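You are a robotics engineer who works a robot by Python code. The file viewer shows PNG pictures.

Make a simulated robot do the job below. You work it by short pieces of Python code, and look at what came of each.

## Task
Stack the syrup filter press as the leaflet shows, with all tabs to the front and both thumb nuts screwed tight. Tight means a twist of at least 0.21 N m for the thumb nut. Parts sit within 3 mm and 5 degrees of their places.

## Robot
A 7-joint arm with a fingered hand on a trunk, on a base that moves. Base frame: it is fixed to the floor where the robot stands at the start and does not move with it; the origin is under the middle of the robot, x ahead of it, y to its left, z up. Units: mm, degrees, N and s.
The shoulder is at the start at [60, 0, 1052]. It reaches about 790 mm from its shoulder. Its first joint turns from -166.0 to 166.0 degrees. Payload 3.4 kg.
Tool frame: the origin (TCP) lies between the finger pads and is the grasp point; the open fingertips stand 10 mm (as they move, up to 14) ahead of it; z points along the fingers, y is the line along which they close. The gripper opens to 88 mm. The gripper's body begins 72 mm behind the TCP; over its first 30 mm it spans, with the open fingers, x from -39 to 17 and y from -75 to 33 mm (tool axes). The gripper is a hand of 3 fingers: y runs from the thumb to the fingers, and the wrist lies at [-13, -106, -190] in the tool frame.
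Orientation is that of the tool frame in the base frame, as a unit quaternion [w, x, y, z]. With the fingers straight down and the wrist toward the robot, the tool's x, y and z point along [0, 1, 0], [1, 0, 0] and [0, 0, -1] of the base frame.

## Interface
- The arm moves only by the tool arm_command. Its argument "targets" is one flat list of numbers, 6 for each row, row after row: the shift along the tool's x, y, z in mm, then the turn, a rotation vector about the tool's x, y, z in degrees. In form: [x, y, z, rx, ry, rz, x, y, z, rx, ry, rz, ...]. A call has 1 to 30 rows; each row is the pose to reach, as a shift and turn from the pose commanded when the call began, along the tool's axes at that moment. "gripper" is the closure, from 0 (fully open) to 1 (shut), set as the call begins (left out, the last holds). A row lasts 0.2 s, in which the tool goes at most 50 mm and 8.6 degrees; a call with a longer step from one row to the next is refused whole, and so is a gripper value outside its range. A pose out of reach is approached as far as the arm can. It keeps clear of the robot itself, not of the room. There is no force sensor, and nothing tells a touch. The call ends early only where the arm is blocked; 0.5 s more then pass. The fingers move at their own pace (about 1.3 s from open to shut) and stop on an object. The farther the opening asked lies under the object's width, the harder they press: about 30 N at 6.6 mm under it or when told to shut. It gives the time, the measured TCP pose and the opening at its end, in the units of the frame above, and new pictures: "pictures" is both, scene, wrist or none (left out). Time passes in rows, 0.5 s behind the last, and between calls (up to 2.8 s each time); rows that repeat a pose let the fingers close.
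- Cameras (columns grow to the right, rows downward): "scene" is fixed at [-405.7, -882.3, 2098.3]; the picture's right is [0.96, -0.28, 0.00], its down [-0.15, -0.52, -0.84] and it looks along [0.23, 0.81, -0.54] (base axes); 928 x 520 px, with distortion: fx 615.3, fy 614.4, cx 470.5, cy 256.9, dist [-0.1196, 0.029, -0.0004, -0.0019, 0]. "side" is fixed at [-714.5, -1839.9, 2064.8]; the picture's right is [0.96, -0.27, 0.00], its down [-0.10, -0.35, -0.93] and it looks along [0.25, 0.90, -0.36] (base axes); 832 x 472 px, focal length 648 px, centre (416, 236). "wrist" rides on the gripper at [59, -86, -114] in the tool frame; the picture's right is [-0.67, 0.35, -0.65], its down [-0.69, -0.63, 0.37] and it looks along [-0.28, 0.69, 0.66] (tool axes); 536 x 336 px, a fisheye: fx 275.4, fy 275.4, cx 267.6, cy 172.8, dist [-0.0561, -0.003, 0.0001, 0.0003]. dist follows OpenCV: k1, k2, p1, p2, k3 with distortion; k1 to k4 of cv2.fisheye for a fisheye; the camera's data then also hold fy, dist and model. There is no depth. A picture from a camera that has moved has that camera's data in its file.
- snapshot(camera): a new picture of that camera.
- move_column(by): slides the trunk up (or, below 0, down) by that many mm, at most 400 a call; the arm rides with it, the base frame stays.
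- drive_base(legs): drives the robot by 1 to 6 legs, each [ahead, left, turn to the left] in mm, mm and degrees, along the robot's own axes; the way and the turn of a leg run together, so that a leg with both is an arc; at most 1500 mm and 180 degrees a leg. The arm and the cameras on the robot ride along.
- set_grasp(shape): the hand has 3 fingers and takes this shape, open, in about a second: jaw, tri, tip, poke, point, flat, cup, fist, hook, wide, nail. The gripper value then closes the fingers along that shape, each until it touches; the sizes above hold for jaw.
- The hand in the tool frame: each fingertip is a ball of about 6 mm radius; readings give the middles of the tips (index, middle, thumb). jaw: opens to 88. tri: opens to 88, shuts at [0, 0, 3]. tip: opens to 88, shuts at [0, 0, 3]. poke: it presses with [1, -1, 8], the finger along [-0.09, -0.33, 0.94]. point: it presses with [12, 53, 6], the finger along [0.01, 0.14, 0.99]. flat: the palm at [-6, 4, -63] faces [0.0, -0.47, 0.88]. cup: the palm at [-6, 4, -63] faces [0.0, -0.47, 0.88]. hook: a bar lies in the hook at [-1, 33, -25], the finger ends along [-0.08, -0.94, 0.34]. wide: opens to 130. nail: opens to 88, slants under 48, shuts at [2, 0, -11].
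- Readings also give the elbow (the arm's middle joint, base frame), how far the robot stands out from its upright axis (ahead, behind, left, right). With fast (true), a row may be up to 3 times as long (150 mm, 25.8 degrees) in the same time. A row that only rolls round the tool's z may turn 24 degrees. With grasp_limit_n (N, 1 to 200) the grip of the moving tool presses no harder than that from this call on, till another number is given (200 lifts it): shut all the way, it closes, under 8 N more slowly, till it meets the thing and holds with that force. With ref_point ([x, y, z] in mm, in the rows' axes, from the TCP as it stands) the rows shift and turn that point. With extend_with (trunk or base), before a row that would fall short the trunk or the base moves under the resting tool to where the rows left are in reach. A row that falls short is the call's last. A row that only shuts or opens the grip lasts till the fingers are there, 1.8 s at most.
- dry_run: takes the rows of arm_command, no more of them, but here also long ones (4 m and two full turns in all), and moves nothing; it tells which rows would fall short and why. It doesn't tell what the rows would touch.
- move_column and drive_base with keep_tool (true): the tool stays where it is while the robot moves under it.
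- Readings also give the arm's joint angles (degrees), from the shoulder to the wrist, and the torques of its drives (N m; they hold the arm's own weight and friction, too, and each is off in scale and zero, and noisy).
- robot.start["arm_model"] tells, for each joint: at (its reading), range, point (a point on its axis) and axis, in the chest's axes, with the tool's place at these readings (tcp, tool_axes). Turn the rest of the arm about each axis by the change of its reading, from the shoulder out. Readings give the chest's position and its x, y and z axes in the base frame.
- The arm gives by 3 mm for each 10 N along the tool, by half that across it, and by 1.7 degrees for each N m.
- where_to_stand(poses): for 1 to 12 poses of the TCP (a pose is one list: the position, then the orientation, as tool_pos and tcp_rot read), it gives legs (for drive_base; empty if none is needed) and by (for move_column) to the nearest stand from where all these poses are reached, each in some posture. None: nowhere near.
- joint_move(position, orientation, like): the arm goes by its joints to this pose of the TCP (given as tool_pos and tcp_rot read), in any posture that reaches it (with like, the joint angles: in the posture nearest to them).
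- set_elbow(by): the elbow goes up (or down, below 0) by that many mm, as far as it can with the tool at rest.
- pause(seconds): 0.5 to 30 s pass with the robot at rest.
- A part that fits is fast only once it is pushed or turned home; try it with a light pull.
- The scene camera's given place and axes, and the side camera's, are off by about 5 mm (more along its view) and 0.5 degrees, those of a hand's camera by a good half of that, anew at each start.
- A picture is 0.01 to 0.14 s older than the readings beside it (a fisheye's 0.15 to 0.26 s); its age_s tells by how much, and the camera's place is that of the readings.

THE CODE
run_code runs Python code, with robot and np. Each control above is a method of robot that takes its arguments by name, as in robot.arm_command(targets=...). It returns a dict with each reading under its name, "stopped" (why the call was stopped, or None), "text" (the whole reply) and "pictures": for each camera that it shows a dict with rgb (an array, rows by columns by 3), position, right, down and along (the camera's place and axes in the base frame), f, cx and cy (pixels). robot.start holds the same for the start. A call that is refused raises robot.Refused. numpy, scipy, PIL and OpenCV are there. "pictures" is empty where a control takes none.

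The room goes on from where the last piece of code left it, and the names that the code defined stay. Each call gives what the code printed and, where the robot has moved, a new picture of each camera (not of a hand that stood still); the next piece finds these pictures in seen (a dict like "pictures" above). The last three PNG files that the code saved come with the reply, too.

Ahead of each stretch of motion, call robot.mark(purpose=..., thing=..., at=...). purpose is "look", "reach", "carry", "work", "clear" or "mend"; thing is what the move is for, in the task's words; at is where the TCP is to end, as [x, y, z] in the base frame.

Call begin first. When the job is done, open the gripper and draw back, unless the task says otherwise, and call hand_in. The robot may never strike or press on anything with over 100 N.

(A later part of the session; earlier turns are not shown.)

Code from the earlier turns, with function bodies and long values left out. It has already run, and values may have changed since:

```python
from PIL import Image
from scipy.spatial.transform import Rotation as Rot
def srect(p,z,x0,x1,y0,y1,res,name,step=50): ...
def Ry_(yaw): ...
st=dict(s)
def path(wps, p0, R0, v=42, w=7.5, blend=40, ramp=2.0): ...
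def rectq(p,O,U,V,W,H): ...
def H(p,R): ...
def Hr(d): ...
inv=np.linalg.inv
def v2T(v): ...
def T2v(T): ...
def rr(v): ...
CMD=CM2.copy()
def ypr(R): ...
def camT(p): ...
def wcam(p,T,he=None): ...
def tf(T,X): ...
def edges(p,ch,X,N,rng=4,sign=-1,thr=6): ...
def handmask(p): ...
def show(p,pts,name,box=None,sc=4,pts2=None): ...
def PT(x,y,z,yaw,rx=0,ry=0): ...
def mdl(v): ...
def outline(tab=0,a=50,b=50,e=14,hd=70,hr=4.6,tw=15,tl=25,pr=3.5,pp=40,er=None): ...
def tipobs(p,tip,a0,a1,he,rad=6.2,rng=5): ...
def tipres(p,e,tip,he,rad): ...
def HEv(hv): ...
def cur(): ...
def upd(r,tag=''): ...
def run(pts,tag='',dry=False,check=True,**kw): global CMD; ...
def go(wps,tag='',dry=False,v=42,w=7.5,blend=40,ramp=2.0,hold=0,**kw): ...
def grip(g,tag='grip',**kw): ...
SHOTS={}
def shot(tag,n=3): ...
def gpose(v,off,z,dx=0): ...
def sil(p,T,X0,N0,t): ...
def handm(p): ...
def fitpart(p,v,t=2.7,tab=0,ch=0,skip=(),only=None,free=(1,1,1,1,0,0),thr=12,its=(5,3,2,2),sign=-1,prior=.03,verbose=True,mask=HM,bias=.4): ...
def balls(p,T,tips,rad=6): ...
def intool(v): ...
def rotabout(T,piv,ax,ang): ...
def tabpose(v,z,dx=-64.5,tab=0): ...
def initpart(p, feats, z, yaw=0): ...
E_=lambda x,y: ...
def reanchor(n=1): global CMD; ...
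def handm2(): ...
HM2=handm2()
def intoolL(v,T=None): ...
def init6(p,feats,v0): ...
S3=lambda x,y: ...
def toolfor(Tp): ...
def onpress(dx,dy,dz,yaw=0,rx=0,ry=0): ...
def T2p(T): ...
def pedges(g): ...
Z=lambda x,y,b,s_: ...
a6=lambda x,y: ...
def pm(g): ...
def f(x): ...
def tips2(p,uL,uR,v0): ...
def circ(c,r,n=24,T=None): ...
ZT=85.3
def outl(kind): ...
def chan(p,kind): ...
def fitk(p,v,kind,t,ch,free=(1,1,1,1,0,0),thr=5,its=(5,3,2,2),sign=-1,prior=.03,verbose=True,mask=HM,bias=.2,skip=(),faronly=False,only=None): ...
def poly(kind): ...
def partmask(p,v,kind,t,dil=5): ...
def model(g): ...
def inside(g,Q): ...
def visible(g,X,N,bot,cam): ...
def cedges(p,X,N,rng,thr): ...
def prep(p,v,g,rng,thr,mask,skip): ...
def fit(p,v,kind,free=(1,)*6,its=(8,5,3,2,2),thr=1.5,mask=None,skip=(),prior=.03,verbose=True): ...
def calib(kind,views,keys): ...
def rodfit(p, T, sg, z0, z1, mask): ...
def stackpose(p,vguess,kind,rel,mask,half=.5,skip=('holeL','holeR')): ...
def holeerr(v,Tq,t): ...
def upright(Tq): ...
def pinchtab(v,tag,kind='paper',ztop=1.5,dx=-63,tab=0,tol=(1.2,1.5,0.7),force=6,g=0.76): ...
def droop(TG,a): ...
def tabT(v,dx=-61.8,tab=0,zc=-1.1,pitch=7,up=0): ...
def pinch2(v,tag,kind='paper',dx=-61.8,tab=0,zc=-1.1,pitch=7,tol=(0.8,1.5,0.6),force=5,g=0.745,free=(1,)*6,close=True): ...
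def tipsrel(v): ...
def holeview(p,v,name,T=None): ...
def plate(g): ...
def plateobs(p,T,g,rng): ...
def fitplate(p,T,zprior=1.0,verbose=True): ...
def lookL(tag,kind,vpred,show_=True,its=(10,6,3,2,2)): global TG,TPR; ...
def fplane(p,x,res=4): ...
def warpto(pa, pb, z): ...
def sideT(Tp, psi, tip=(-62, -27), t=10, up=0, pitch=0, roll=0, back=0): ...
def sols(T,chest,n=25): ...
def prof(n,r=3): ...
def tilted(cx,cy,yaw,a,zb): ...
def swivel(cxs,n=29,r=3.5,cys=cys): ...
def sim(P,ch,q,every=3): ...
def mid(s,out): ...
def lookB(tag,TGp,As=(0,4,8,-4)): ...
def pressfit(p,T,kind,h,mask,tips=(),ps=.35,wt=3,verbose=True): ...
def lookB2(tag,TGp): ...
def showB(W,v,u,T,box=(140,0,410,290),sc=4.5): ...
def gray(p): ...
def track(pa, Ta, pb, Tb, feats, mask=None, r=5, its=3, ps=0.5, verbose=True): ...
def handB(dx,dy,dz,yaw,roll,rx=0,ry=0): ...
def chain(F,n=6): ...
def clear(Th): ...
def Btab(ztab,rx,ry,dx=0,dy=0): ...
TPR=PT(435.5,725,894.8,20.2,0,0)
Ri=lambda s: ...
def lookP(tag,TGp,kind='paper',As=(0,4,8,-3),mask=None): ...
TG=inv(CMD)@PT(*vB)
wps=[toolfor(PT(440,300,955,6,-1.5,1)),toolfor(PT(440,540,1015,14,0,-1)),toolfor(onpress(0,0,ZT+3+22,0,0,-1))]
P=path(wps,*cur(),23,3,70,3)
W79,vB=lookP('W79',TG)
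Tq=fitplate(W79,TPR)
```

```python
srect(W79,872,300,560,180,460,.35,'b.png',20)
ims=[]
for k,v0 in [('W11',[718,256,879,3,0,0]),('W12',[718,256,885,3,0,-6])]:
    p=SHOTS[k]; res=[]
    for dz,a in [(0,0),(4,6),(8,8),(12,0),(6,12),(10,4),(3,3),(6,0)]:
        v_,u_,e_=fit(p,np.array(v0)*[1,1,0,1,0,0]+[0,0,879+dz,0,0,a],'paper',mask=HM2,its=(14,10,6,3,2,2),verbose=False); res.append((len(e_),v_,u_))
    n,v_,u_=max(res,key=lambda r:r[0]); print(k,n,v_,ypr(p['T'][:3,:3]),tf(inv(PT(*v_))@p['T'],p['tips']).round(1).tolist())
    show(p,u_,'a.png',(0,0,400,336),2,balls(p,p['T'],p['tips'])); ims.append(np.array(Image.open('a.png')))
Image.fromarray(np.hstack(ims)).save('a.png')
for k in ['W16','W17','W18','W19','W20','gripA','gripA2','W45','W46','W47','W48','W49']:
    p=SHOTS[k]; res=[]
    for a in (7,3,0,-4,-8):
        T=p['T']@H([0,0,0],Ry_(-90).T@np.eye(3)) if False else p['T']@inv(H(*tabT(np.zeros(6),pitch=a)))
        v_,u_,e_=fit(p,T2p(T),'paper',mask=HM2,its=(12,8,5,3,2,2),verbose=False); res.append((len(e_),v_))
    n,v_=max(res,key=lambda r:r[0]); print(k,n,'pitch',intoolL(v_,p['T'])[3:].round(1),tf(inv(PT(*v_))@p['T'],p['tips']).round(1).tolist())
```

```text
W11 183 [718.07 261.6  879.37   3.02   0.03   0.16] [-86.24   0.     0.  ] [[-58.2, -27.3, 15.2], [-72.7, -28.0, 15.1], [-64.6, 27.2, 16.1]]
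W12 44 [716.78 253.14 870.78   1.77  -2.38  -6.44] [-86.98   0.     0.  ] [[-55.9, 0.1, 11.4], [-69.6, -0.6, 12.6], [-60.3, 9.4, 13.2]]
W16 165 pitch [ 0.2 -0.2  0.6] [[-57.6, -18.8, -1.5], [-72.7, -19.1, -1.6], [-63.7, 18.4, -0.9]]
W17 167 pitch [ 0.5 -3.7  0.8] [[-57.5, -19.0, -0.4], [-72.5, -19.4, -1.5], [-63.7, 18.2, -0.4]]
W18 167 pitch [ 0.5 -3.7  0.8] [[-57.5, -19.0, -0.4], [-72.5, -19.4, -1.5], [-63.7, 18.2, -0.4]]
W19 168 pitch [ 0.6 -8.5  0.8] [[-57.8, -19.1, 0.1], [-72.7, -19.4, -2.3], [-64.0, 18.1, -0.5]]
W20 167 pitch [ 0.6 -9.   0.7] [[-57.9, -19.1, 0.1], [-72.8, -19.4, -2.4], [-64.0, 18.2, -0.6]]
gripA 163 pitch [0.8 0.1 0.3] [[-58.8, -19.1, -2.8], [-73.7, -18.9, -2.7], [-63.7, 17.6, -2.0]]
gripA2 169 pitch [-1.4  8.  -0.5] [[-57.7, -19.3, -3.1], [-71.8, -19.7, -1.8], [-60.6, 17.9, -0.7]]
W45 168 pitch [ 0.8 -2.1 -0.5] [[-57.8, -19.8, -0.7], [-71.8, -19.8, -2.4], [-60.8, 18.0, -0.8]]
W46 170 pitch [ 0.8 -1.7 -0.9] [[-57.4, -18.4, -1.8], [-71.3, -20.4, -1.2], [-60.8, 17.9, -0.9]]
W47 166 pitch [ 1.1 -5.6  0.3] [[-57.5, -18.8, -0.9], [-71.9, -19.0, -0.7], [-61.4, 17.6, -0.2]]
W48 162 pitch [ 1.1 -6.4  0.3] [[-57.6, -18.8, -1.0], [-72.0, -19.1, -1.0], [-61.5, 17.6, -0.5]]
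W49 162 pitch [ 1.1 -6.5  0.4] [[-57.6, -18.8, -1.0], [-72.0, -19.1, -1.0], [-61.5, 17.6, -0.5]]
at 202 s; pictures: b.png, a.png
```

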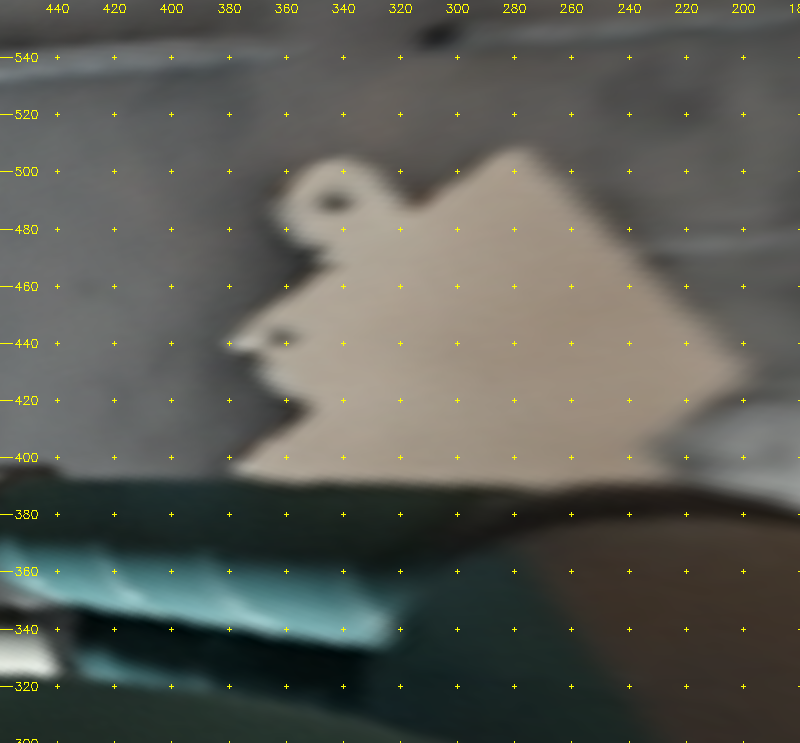

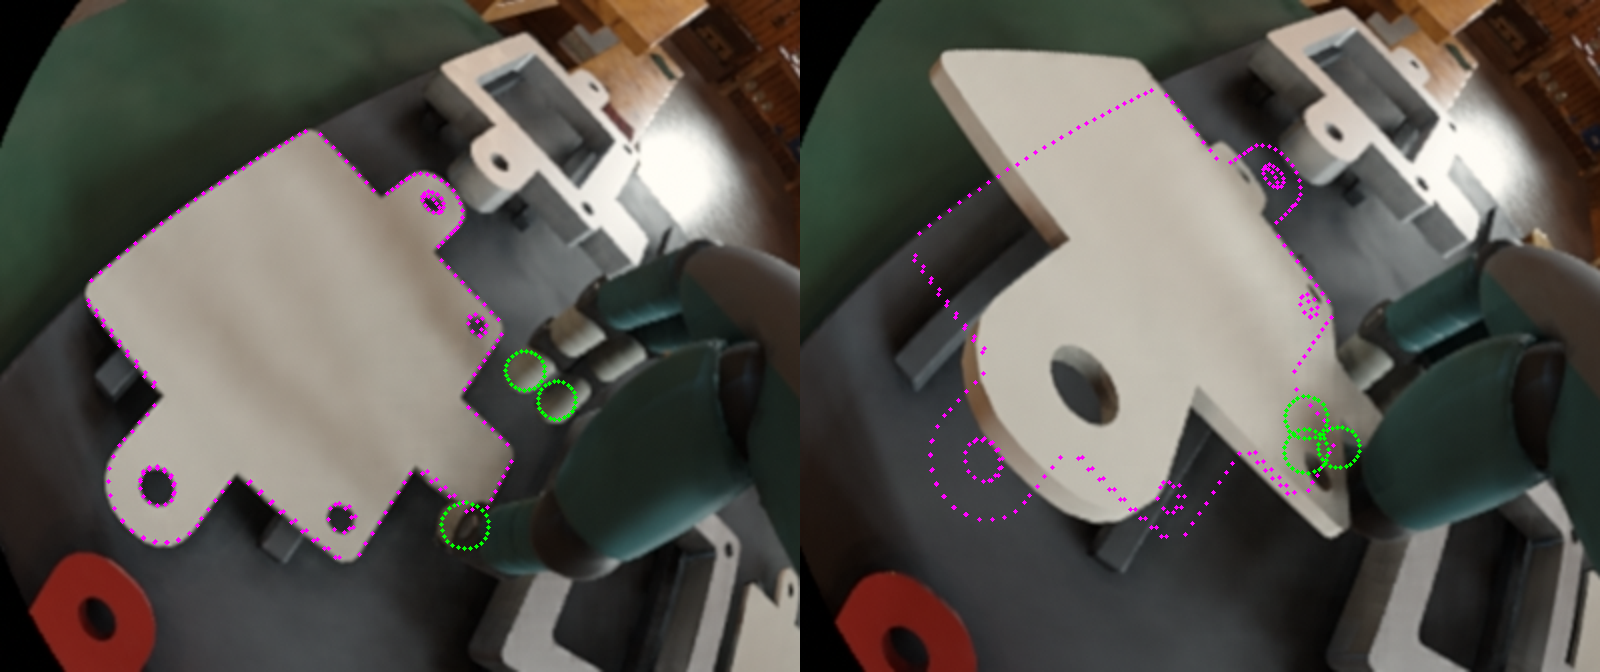

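```python
res=[]
for yaw in (-55,-48,-40):
  for z in (872,877):
    for ry in (0,-5):
        v_,u_,e_=fit(W79,[440,297,z,yaw,0,ry],'paper',mask=HM2,its=(8,5,3,2,2),verbose=False,prior=.05); res.append((len(e_),v_,u_))
res.sort(key=lambda r:-r[0])
for r in res[:5]: print(r[0],r[1])
n,vB,u=res[0]
show(W79,u,'a.png',(280,60,380,150),10)
S=[robot.snapshot(camera='scene')['pictures']['scene'] for i in range(4)]; im=np.mean([s['rgb'] for s in S],0).astype(np.uint8)
Image.fromarray(im).crop((595,320,685,390)).resize((1080,840),Image.BICUBIC).save('b.png')
S2=[robot.snapshot(camera='side')['pictures']['side'] for i in range(4)]; im2=np.mean([s['rgb'] for s in S2],0).astype(np.uint8)
Image.fromarray(im2).crop((510,280,580,325)).resize((1120,720),Image.BICUBIC).save('c.png')
```

```text
115 [435.4  308.04 881.3  -51.33  -3.47  -5.35]
115 [435.4  308.04 881.29 -51.33  -3.46  -5.36]
115 [435.41 307.97 881.26 -51.33  -3.47  -5.35]
115 [435.4  307.99 881.28 -51.33  -3.47  -5.35]
115 [435.39 308.1  881.32 -51.32  -3.46  -5.36]
at 202 s; pictures: a.png, b.png, c.png
```

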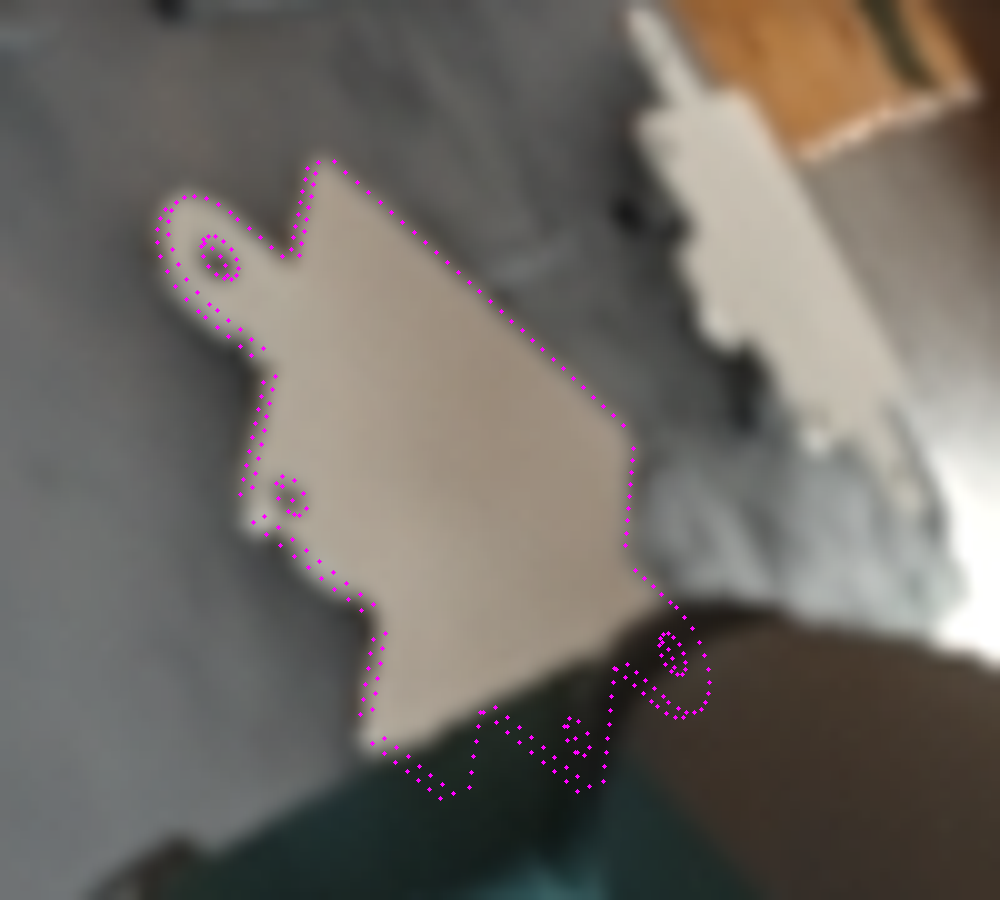

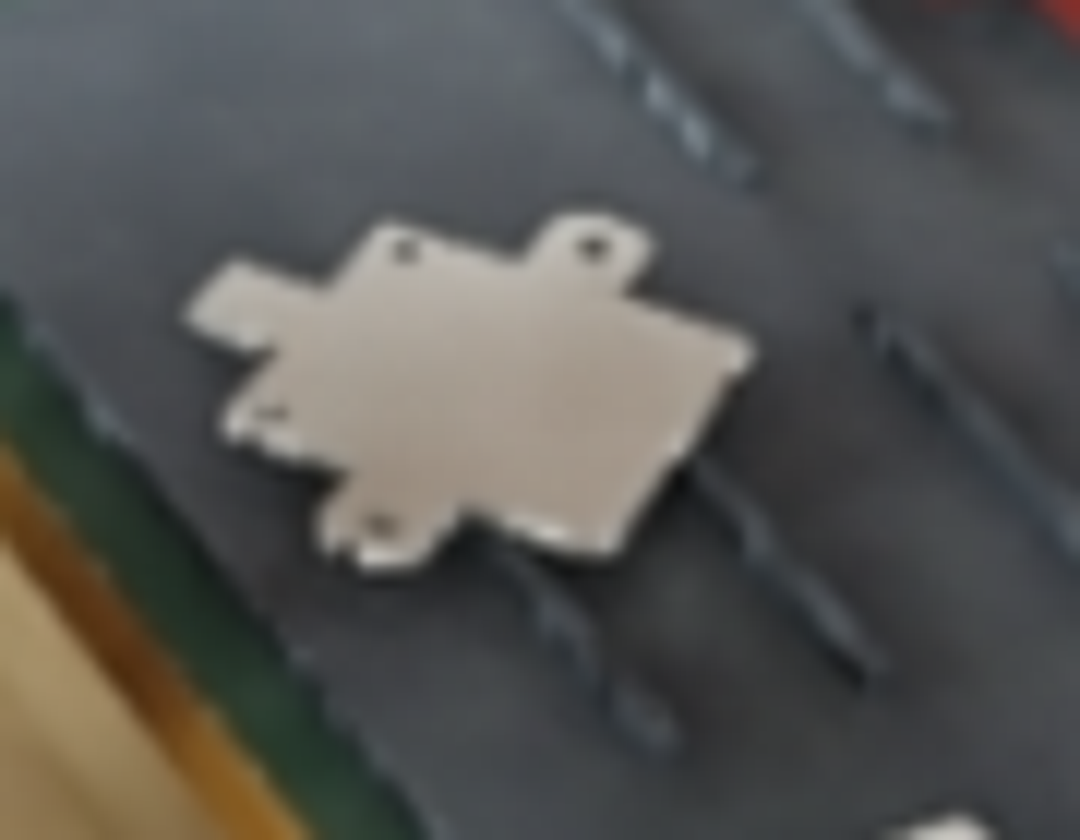

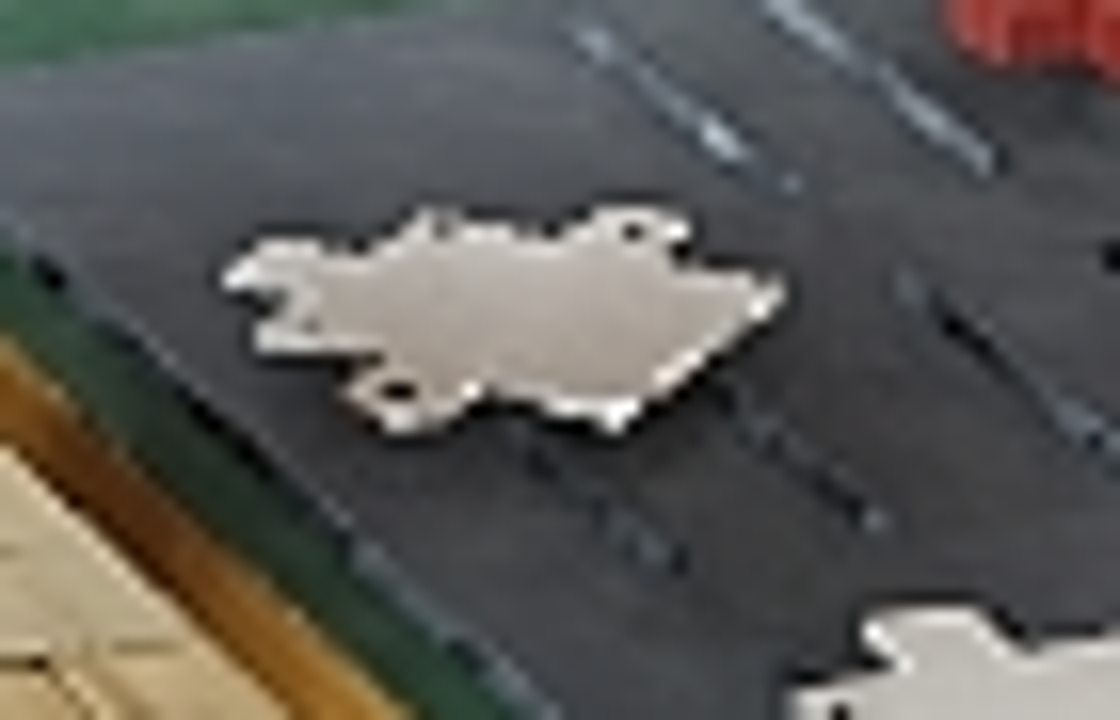

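```python
vB=np.array([436.5,305,877.5,-51.3,-3.5,-5.3])
v0=vB*[1,1,1,1,0,0]; pg,Rg=tabT(v0,up=18,dx=-65,pitch=3)
robot.mark(purpose='mend',thing='filter paper',at=[float(x) for x in pg])
p0,R0=cur(); rv=Rot.from_matrix(R0.T@Rg).as_rotvec(); Ri=lambda s:R0@Rot.from_rotvec(rv*s).as_matrix()
wps=[(np.array([375,580,1003.]),Ri(.25)),(np.array([392,385,945.]),Ri(.92)),(pg,Rg)]
P=path(wps,p0,R0,36,7,45,2); print(len(P)); sim(P,np.array(st['chest position']),np.array(st['joint angles']),3)
run(P,'backP3',gripper=0.55); print(st['elbow'])
W80=shot('W80',2); vB,u,e=fit(W80,vB,'paper',mask=HM2,its=(16,12,8,5,3,2,2)); tipsrel(vB)
show(W80,u,'a.png',(0,0,536,336),2.5,balls(W80,CMD,st['fingertips']))
print(tf(PT(*vB),[[-76,13,-3],[-76,-13,-3],[-50,50,-3],[0,81,-3],[-57,-13,0],[-71,-13,0],[-62,13,0]]))
```

```text
14
0 [-38.  46.  39.  61. -46. 110. 140.] 0.0 [ 233.  492. 1218.]
3 [-22.  30.  38.  85. -34. 102. 148.] 0.0 [ 219.  427. 1267.]
6 [-11.  23.  33.  97. -26.  97. 154.] 0.0 [ 207.  393. 1284.]
9 [ -2.  21.  26. 103. -22.  93. 159.] 0.0 [ 207.  368. 1287.]
12 [  5.  27.  20. 106. -21.  86. 163.] 0.0 [ 230.  348. 1274.]
13 [  5.  28.  19. 106. -21.  84. 164.] 0.0 [ 236.  346. 1270.]
backP3 | t 205.7 cmd [395.95 355.61 897.19] [-141.3    0.    -3. ] dev [-2.5 -1.6 -1.1  0.7 -0.4 -0.1] w 38.7 q [5.2, 27.3, 18.0, 106.6, -20.4, 83.3, 162.8] tq [0.17, -7.03, 1.0, -4.27, -0.18, 0.33, -0.03] 
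[234.1, 348.2, 1271.8]
fit paper [436.18 308.02 879.45 -51.8   -3.8   -5.26   0.17] n 187 mad 0.11
tips in part [[-56.2, -28.9, 17.2], [-69.4, -29.1, 20.1], [-60.6, 23.3, 23.3]]
[[399.43 375.   868.65]
 [379.   359.02 870.37]
 [444.59 377.44 868.58]
 [499.86 357.46 871.11]
 [390.73 344.53 875.09]
 [382.07 355.46 873.8 ]
 [408.07 364.41 872.91]]
at 206 s; pictures: scene, wrist, side, a.png
```

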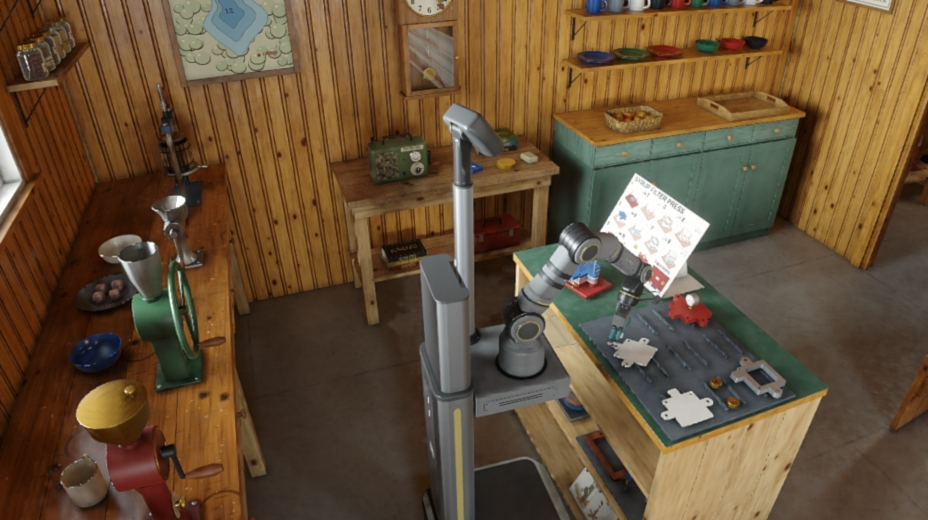

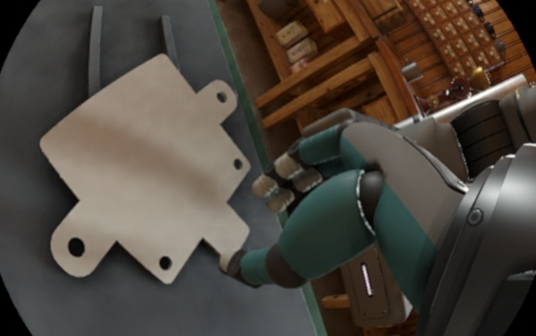

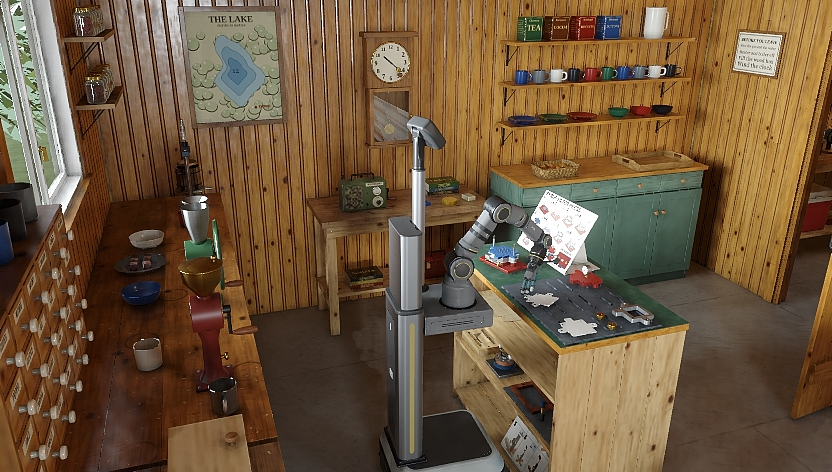

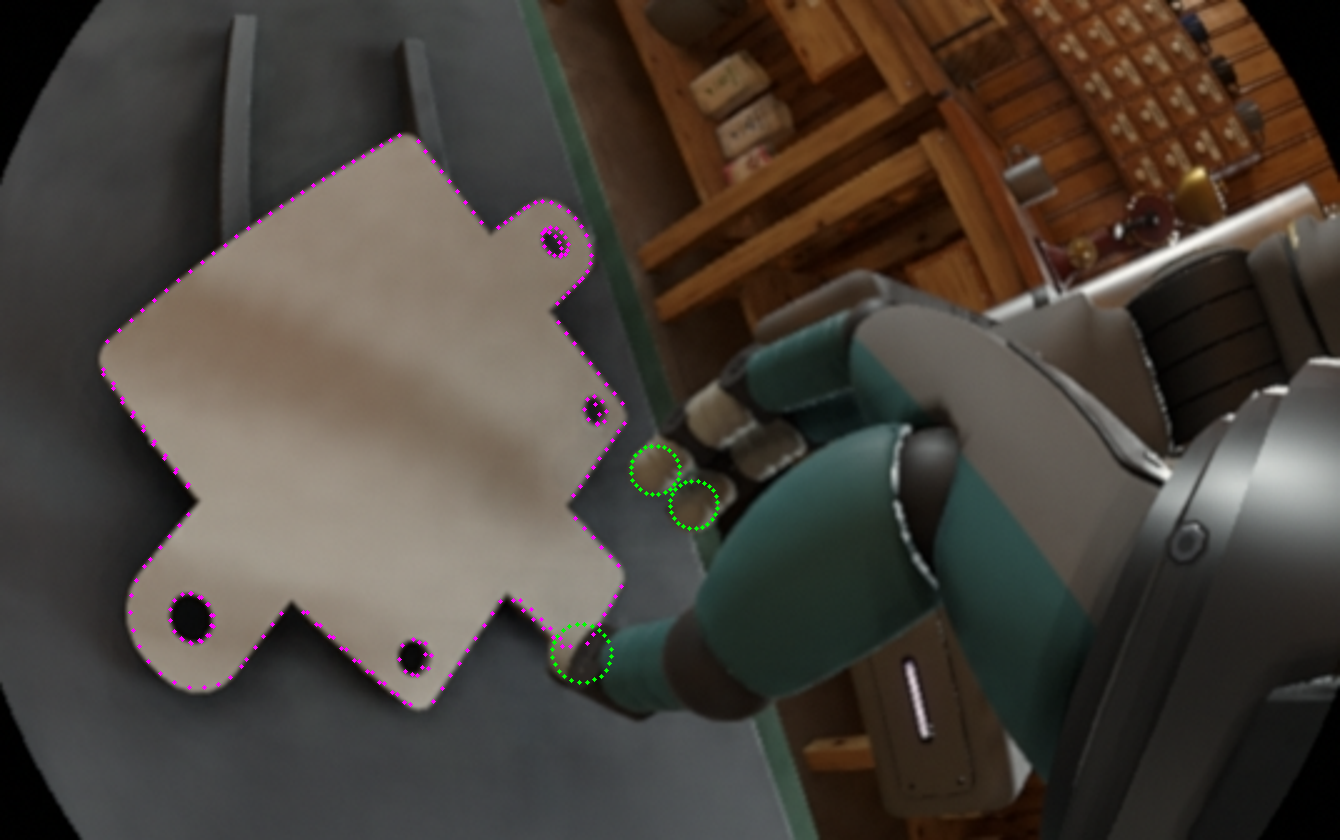

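```python
c=tf(PT(*vB),[-62.3,0,0])[0]
Rg=Ry_(vB[3]-90)@Rot.from_euler('x',-1.5,degrees=True).as_matrix()
if (Rg@[0,-20,0])[2]>0: Rg=Ry_(vB[3]-90)@Rot.from_euler('x',1.5,degrees=True).as_matrix()
pg=np.array([c[0],c[1],876.3])-Rg@[0,0,2.7]
go([(pg+[-1,1,6],Rg),(pg,Rg)],'atP3',v=7,ramp=1.5,blend=4)
W81=shot('W81',2); vB,u,e=fit(W81,vB,'paper',mask=HM2,its=(8,5,3,2,2)); tipsrel(vB)
print('closed tips',tf(inv(PT(*vB))@CMD,[[5,19,3],[-9,19,3],[0,-18,2.2]]).round(1).tolist(),'mat',tf(PT(*vB),[[-76,13,-3],[-50,50,-3]])[:,2],'tips z',tf(CMD,[[5,19,3],[-9,19,3],[0,-18,2.2]])[:,2])
show(W81,u,'a.png',(0,0,400,336),3,balls(W81,CMD,st['fingertips']))
```

```text
atP3 | t 206.9 cmd [397.73 356.7  879.  ] [-141.8   -1.5    0. ] dev [-0.3 -1.8  0.1  0.5 -0.6 -0. ] w 39.1 q [2.5, 30.7, 17.0, 105.8, -22.6, 82.0, 167.6] tq [0.03, -6.46, 0.48, -2.67, -0.23, -0.09, 0.06] 
fit paper [434.56 308.74 879.61 -51.63  -3.86  -5.37   0.02] n 163 mad 0.14
tips in part [[-56.1, -24.8, -0.1], [-69.4, -24.8, 2.2], [-61.5, 26.6, 4.4]]
closed tips [[-55.6, -18.1, 0.9], [-69.6, -18.1, 2.2], [-60.4, 18.8, 3.7]] mat [868.65 868.6 ] tips z [876.5  876.5  876.33]
at 207 s; pictures: scene, wrist, side, a.png
```

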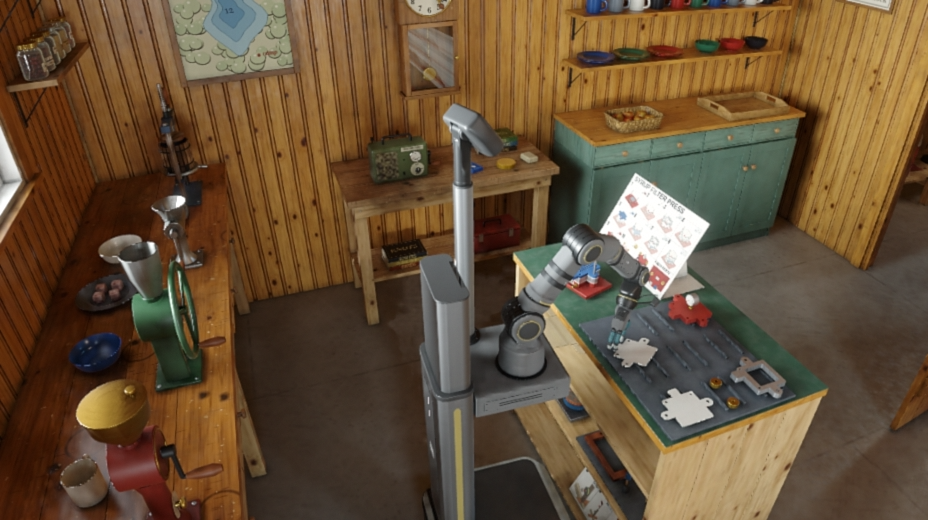

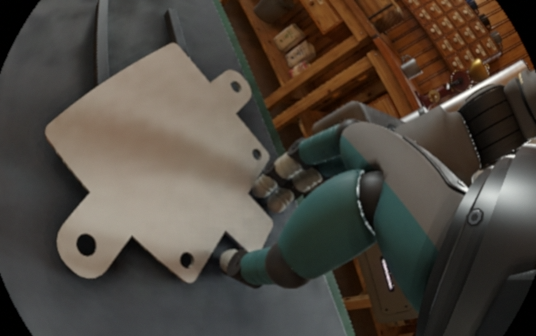

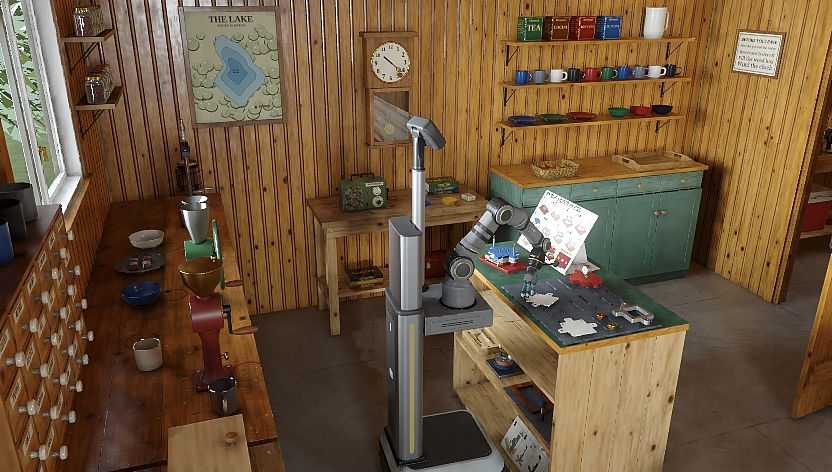

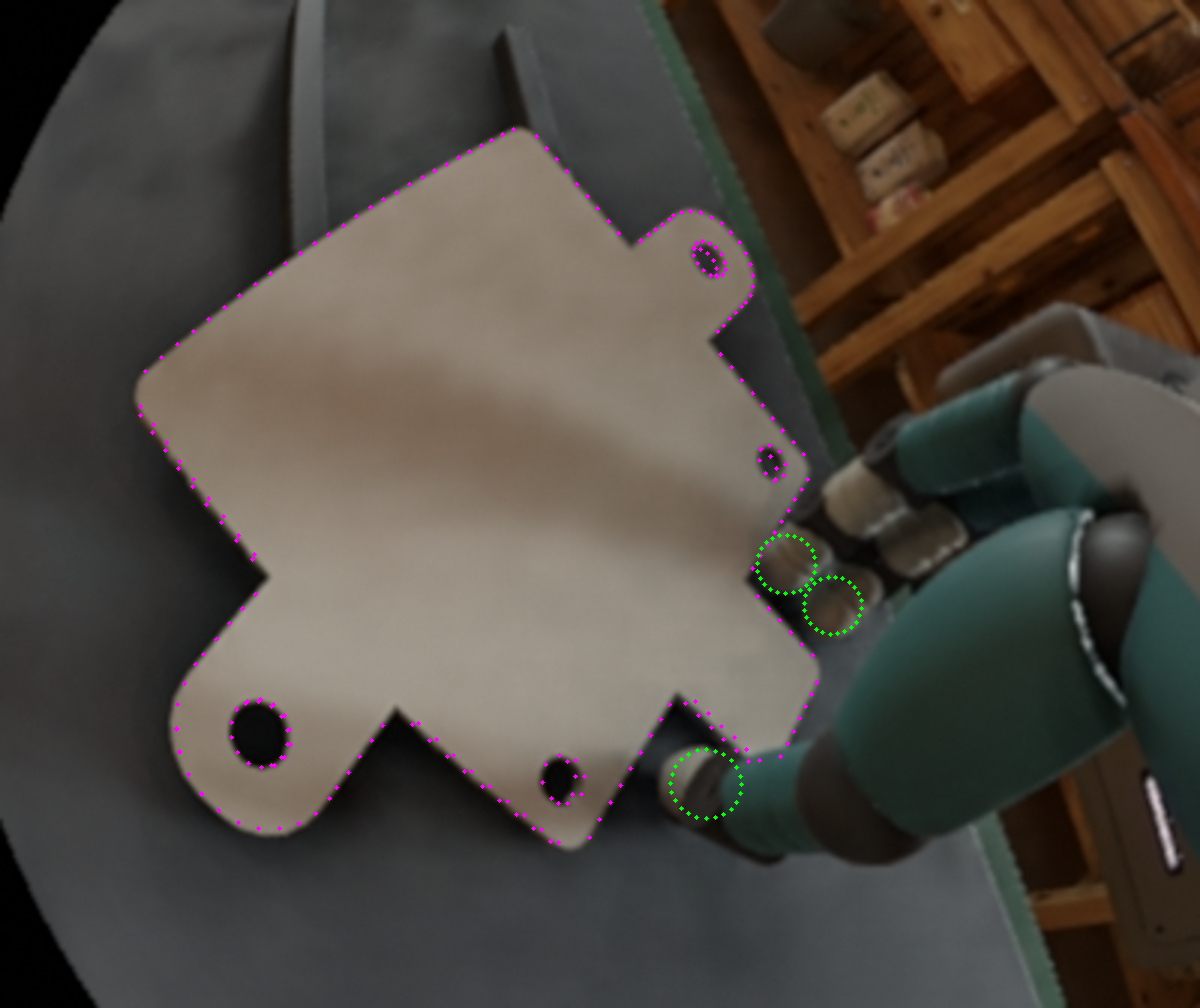

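```python
grip(0.72,grasp_limit_n=4)
p0,R0=cur()
go([(p0+[6,-13,.5],R0),(p0+[11,-26,2.5],R0)],'pushP3',v=5,ramp=1.5,blend=5)
W82=shot('W82',2); res=[]
for f_,dz,rx,ry in [(1,2,-4,-6),(1,0,0,0),(1,1,-2,-3),(.7,1,-4,-6)]:
    v_,u_,e_=fit(W82,[vB[0]+11*f_,vB[1]-26*f_,vB[2]+dz,vB[3],rx,ry],'paper',mask=HM2,its=(14,10,6,3,2,2),verbose=False); res.append((len(e_),v_,u_))
n,vB,u=max(res,key=lambda r:r[0]); print(n,vB); tipsrel(vB)
show(W82,u,'a.png',(0,0,400,336),3,balls(W82,CMD,st['fingertips']))
```

```text
grip | t 208.8 cmd [397.73 356.7  879.  ] [-141.8   -1.5    0. ] dev [ 0.2 -1.8  0.3  0.4 -0.7 -0.1] w 25.6 q [2.5, 30.5, 17.0, 105.9, -22.6, 81.8, 167.6] tq [0.14, -5.75, 0.54, -2.0, 0.03, 0.32, -0.01] 
[[5.5, 15.7, 3.5], [-9.3, 15.2, 2.2], [0.0, -22.0, 2.6]]
pushP3 | t 210.9 cmd [408.73 330.7  881.5 ] [-141.8   -1.5    0. ] dev [-2.4 -0.5 -1.6  0.4 -0.4 -0.2] w 22.7 q [4.5, 31.2, 15.1, 104.2, -24.3, 82.0, 164.1] tq [0.32, -7.14, 0.67, -4.38, -0.36, 0.3, -0.01] 
167 [449.14 286.63 884.49 -51.02  -5.47  -7.39]
tips in part [[-55.5, -19.2, -1.4], [-68.9, -19.7, -0.3], [-59.6, 18.4, 3.3]]
at 211 s; pictures: scene, wrist, side, a.png
```

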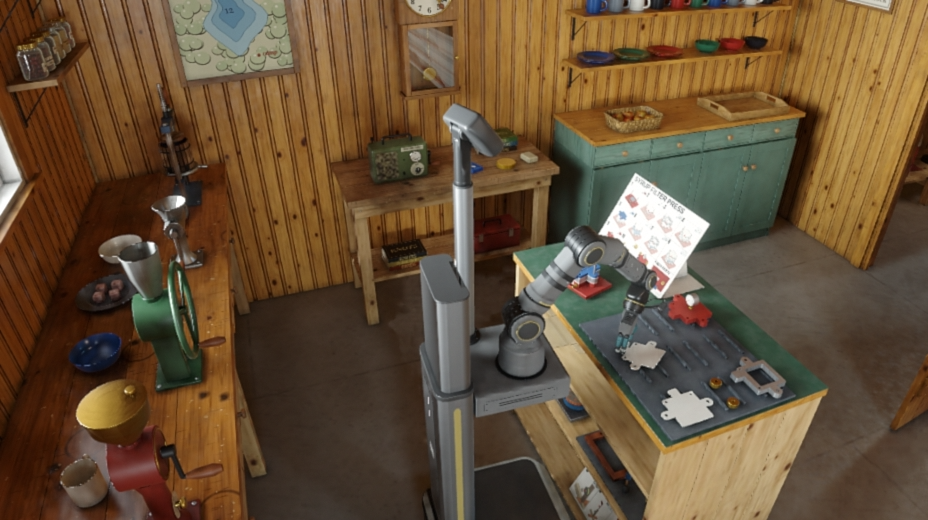

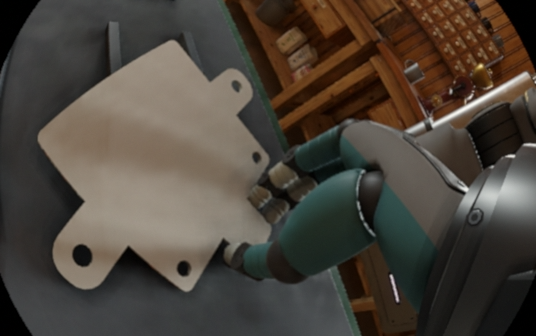

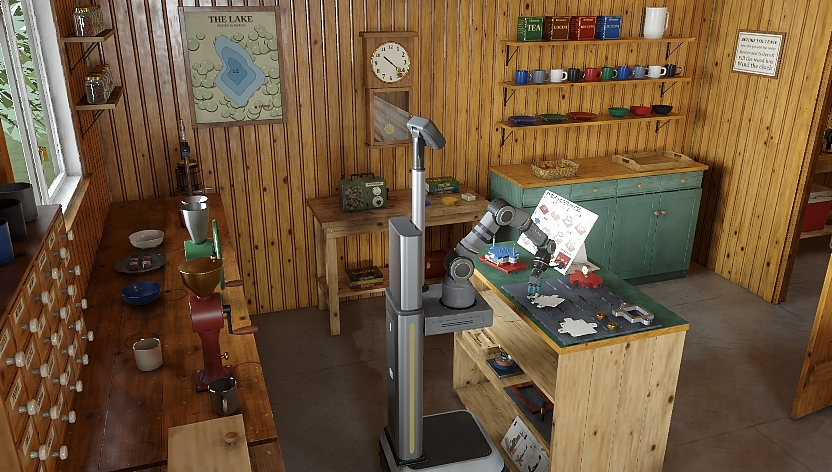

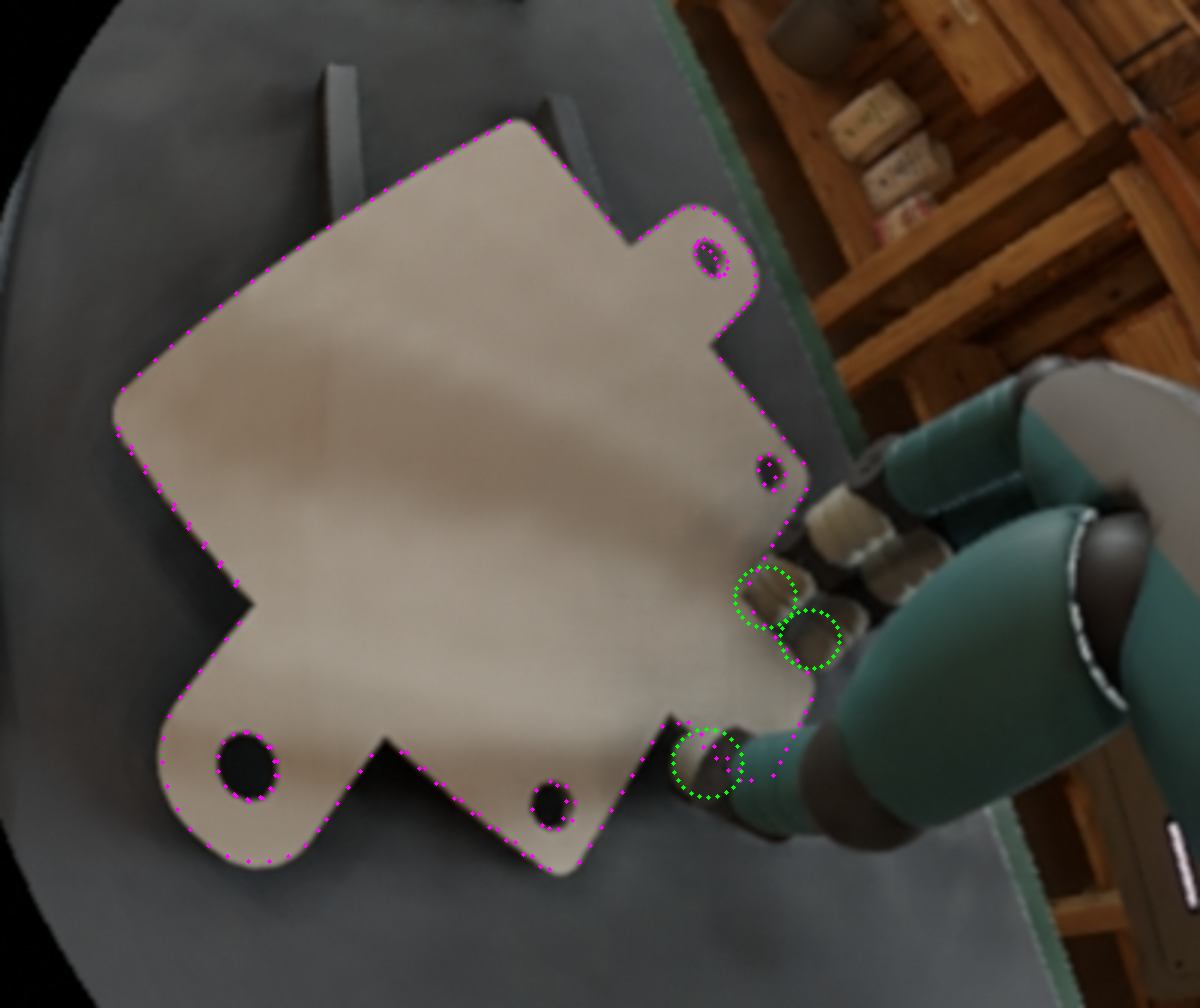

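```python
v0=np.array([vB[0],vB[1],880.2,vB[3],0,0]); PIT=14; ZC=.1
p0,R0=cur(); pg,Rg=tabT(v0,dx=-62.6,zc=ZC,pitch=PIT)
P=[(p0,R0),(p0+R0@[-1,0,-1],R0)]+path([(pg,Rg)],p0+R0@[-1,0,-1],R0,4,4,2,1)
run(P,'reP3',gripper=0.56)
W83=shot('W83',2); vB,u,e=fit(W83,v0,'paper',mask=HM2,its=(12,8,5,3,2,2)); tipsrel(vB)
def ctips(v): print('closed tips',tf(inv(PT(*v))@CMD,[[5,19,3],[-9,19,3],[0,-18,2.2]]).round(1).tolist())
ctips(vB); pg,Rg=tabT(vB,dx=-61.8,zc=ZC,pitch=PIT); print('off',pg-CMD[:3,3],CMD[:3,:3].T@(pg-CMD[:3,3]))
show(W83,u,'a.png',(0,0,400,336),3,balls(W83,CMD,st['fingertips']))
```

```text
reP3 | t 214.4 cmd [410.16 334.79 882.63] [-141.02    0.    -14.  ] dev [-1.8 -0.9 -1.4  0.  -0.5 -0.4] w 38.5 q [9.8, 35.2, 16.2, 97.7, -18.1, 87.2, 150.6] tq [-0.56, -7.35, 1.44, -3.86, 0.15, -0.02, 0.03] 
fit paper [449.34 286.06 881.47 -49.93  -0.17  -0.08   0.03] n 161 mad 0.18
tips in part [[-59.1, -24.9, -3.0], [-72.4, -23.9, -0.6], [-62.7, 27.8, -1.7]]
closed tips [[-58.8, -17.7, -2.9], [-72.3, -17.4, 0.5], [-62.7, 19.4, -0.8]]
off [-0.18 -1.92  1.18] [ 1.05  1.35 -1.48]
at 214 s; pictures: scene, wrist, side, a.png
```

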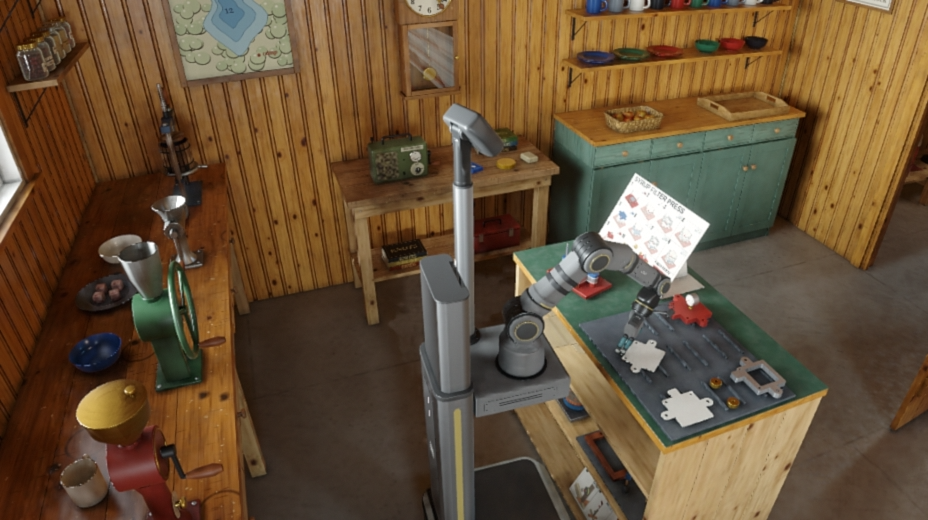

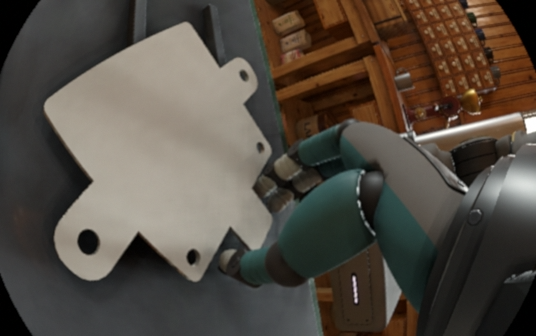

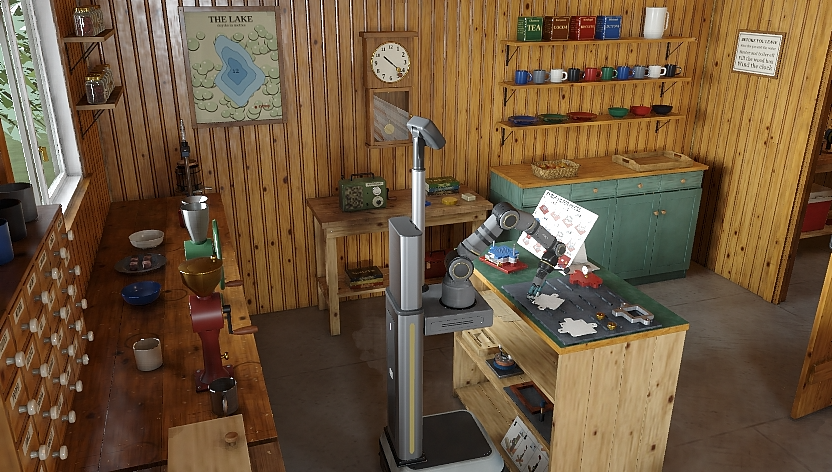

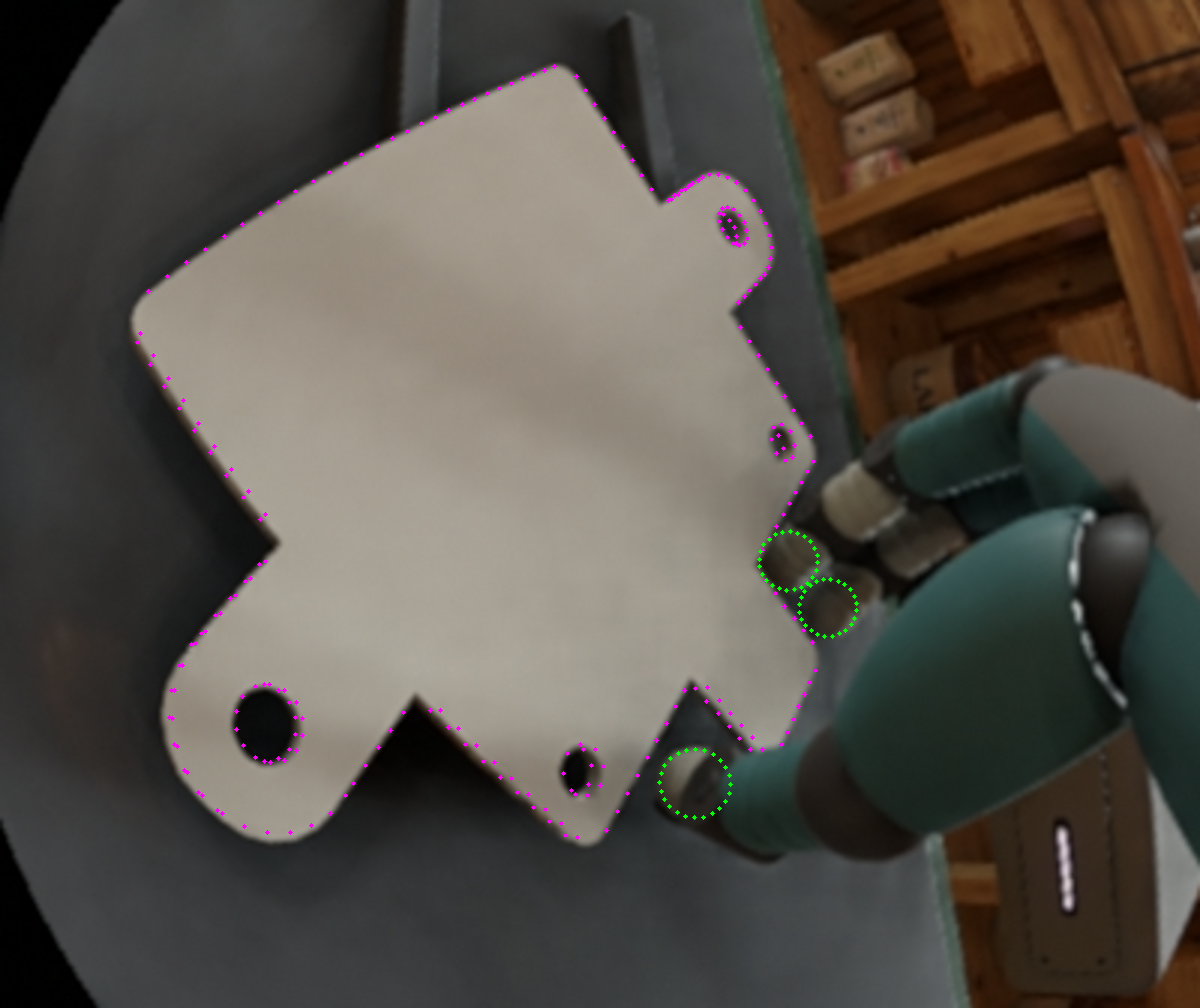

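```python
go([(pg,Rg)],'fixP3',v=4,ramp=.5)
W84=shot('W84',2); vB,u,e=fit(W84,vB,'paper',mask=HM2,its=(5,3,2,2)); tipsrel(vB)
ctips(vB); pg,Rg=tabT(vB,dx=-61.8,zc=ZC,pitch=PIT); print('off',pg-CMD[:3,3],CMD[:3,:3].T@(pg-CMD[:3,3]))
show(W84,u,'a.png',(0,0,400,336),3,balls(W84,CMD,st['fingertips']))
```

```text
fixP3 | t 215.2 cmd [409.98 332.87 883.81] [-139.93   -0.17  -13.92] dev [-1.  -1.1 -1.   0.2 -0.5 -0.3] w 38.2 q [9.7, 34.9, 16.2, 97.9, -18.6, 87.2, 149.8] tq [0.22, -8.68, 0.94, -3.67, -0.15, 0.37, -0.01] 
fit paper [448.99 284.87 881.86 -49.87  -0.2   -0.17   0.06] n 160 mad 0.18
tips in part [[-57.6, -23.3, -3.0], [-71.3, -24.4, 0.4], [-62.5, 27.5, -0.9]]
closed tips [[-57.7, -17.9, -2.0], [-71.3, -17.9, 1.4], [-62.4, 19.1, 0.0]]
off [-0.41 -1.23  0.31] [ 0.59  1.1  -0.46]
at 215 s; pictures: scene, wrist, side, a.png
```

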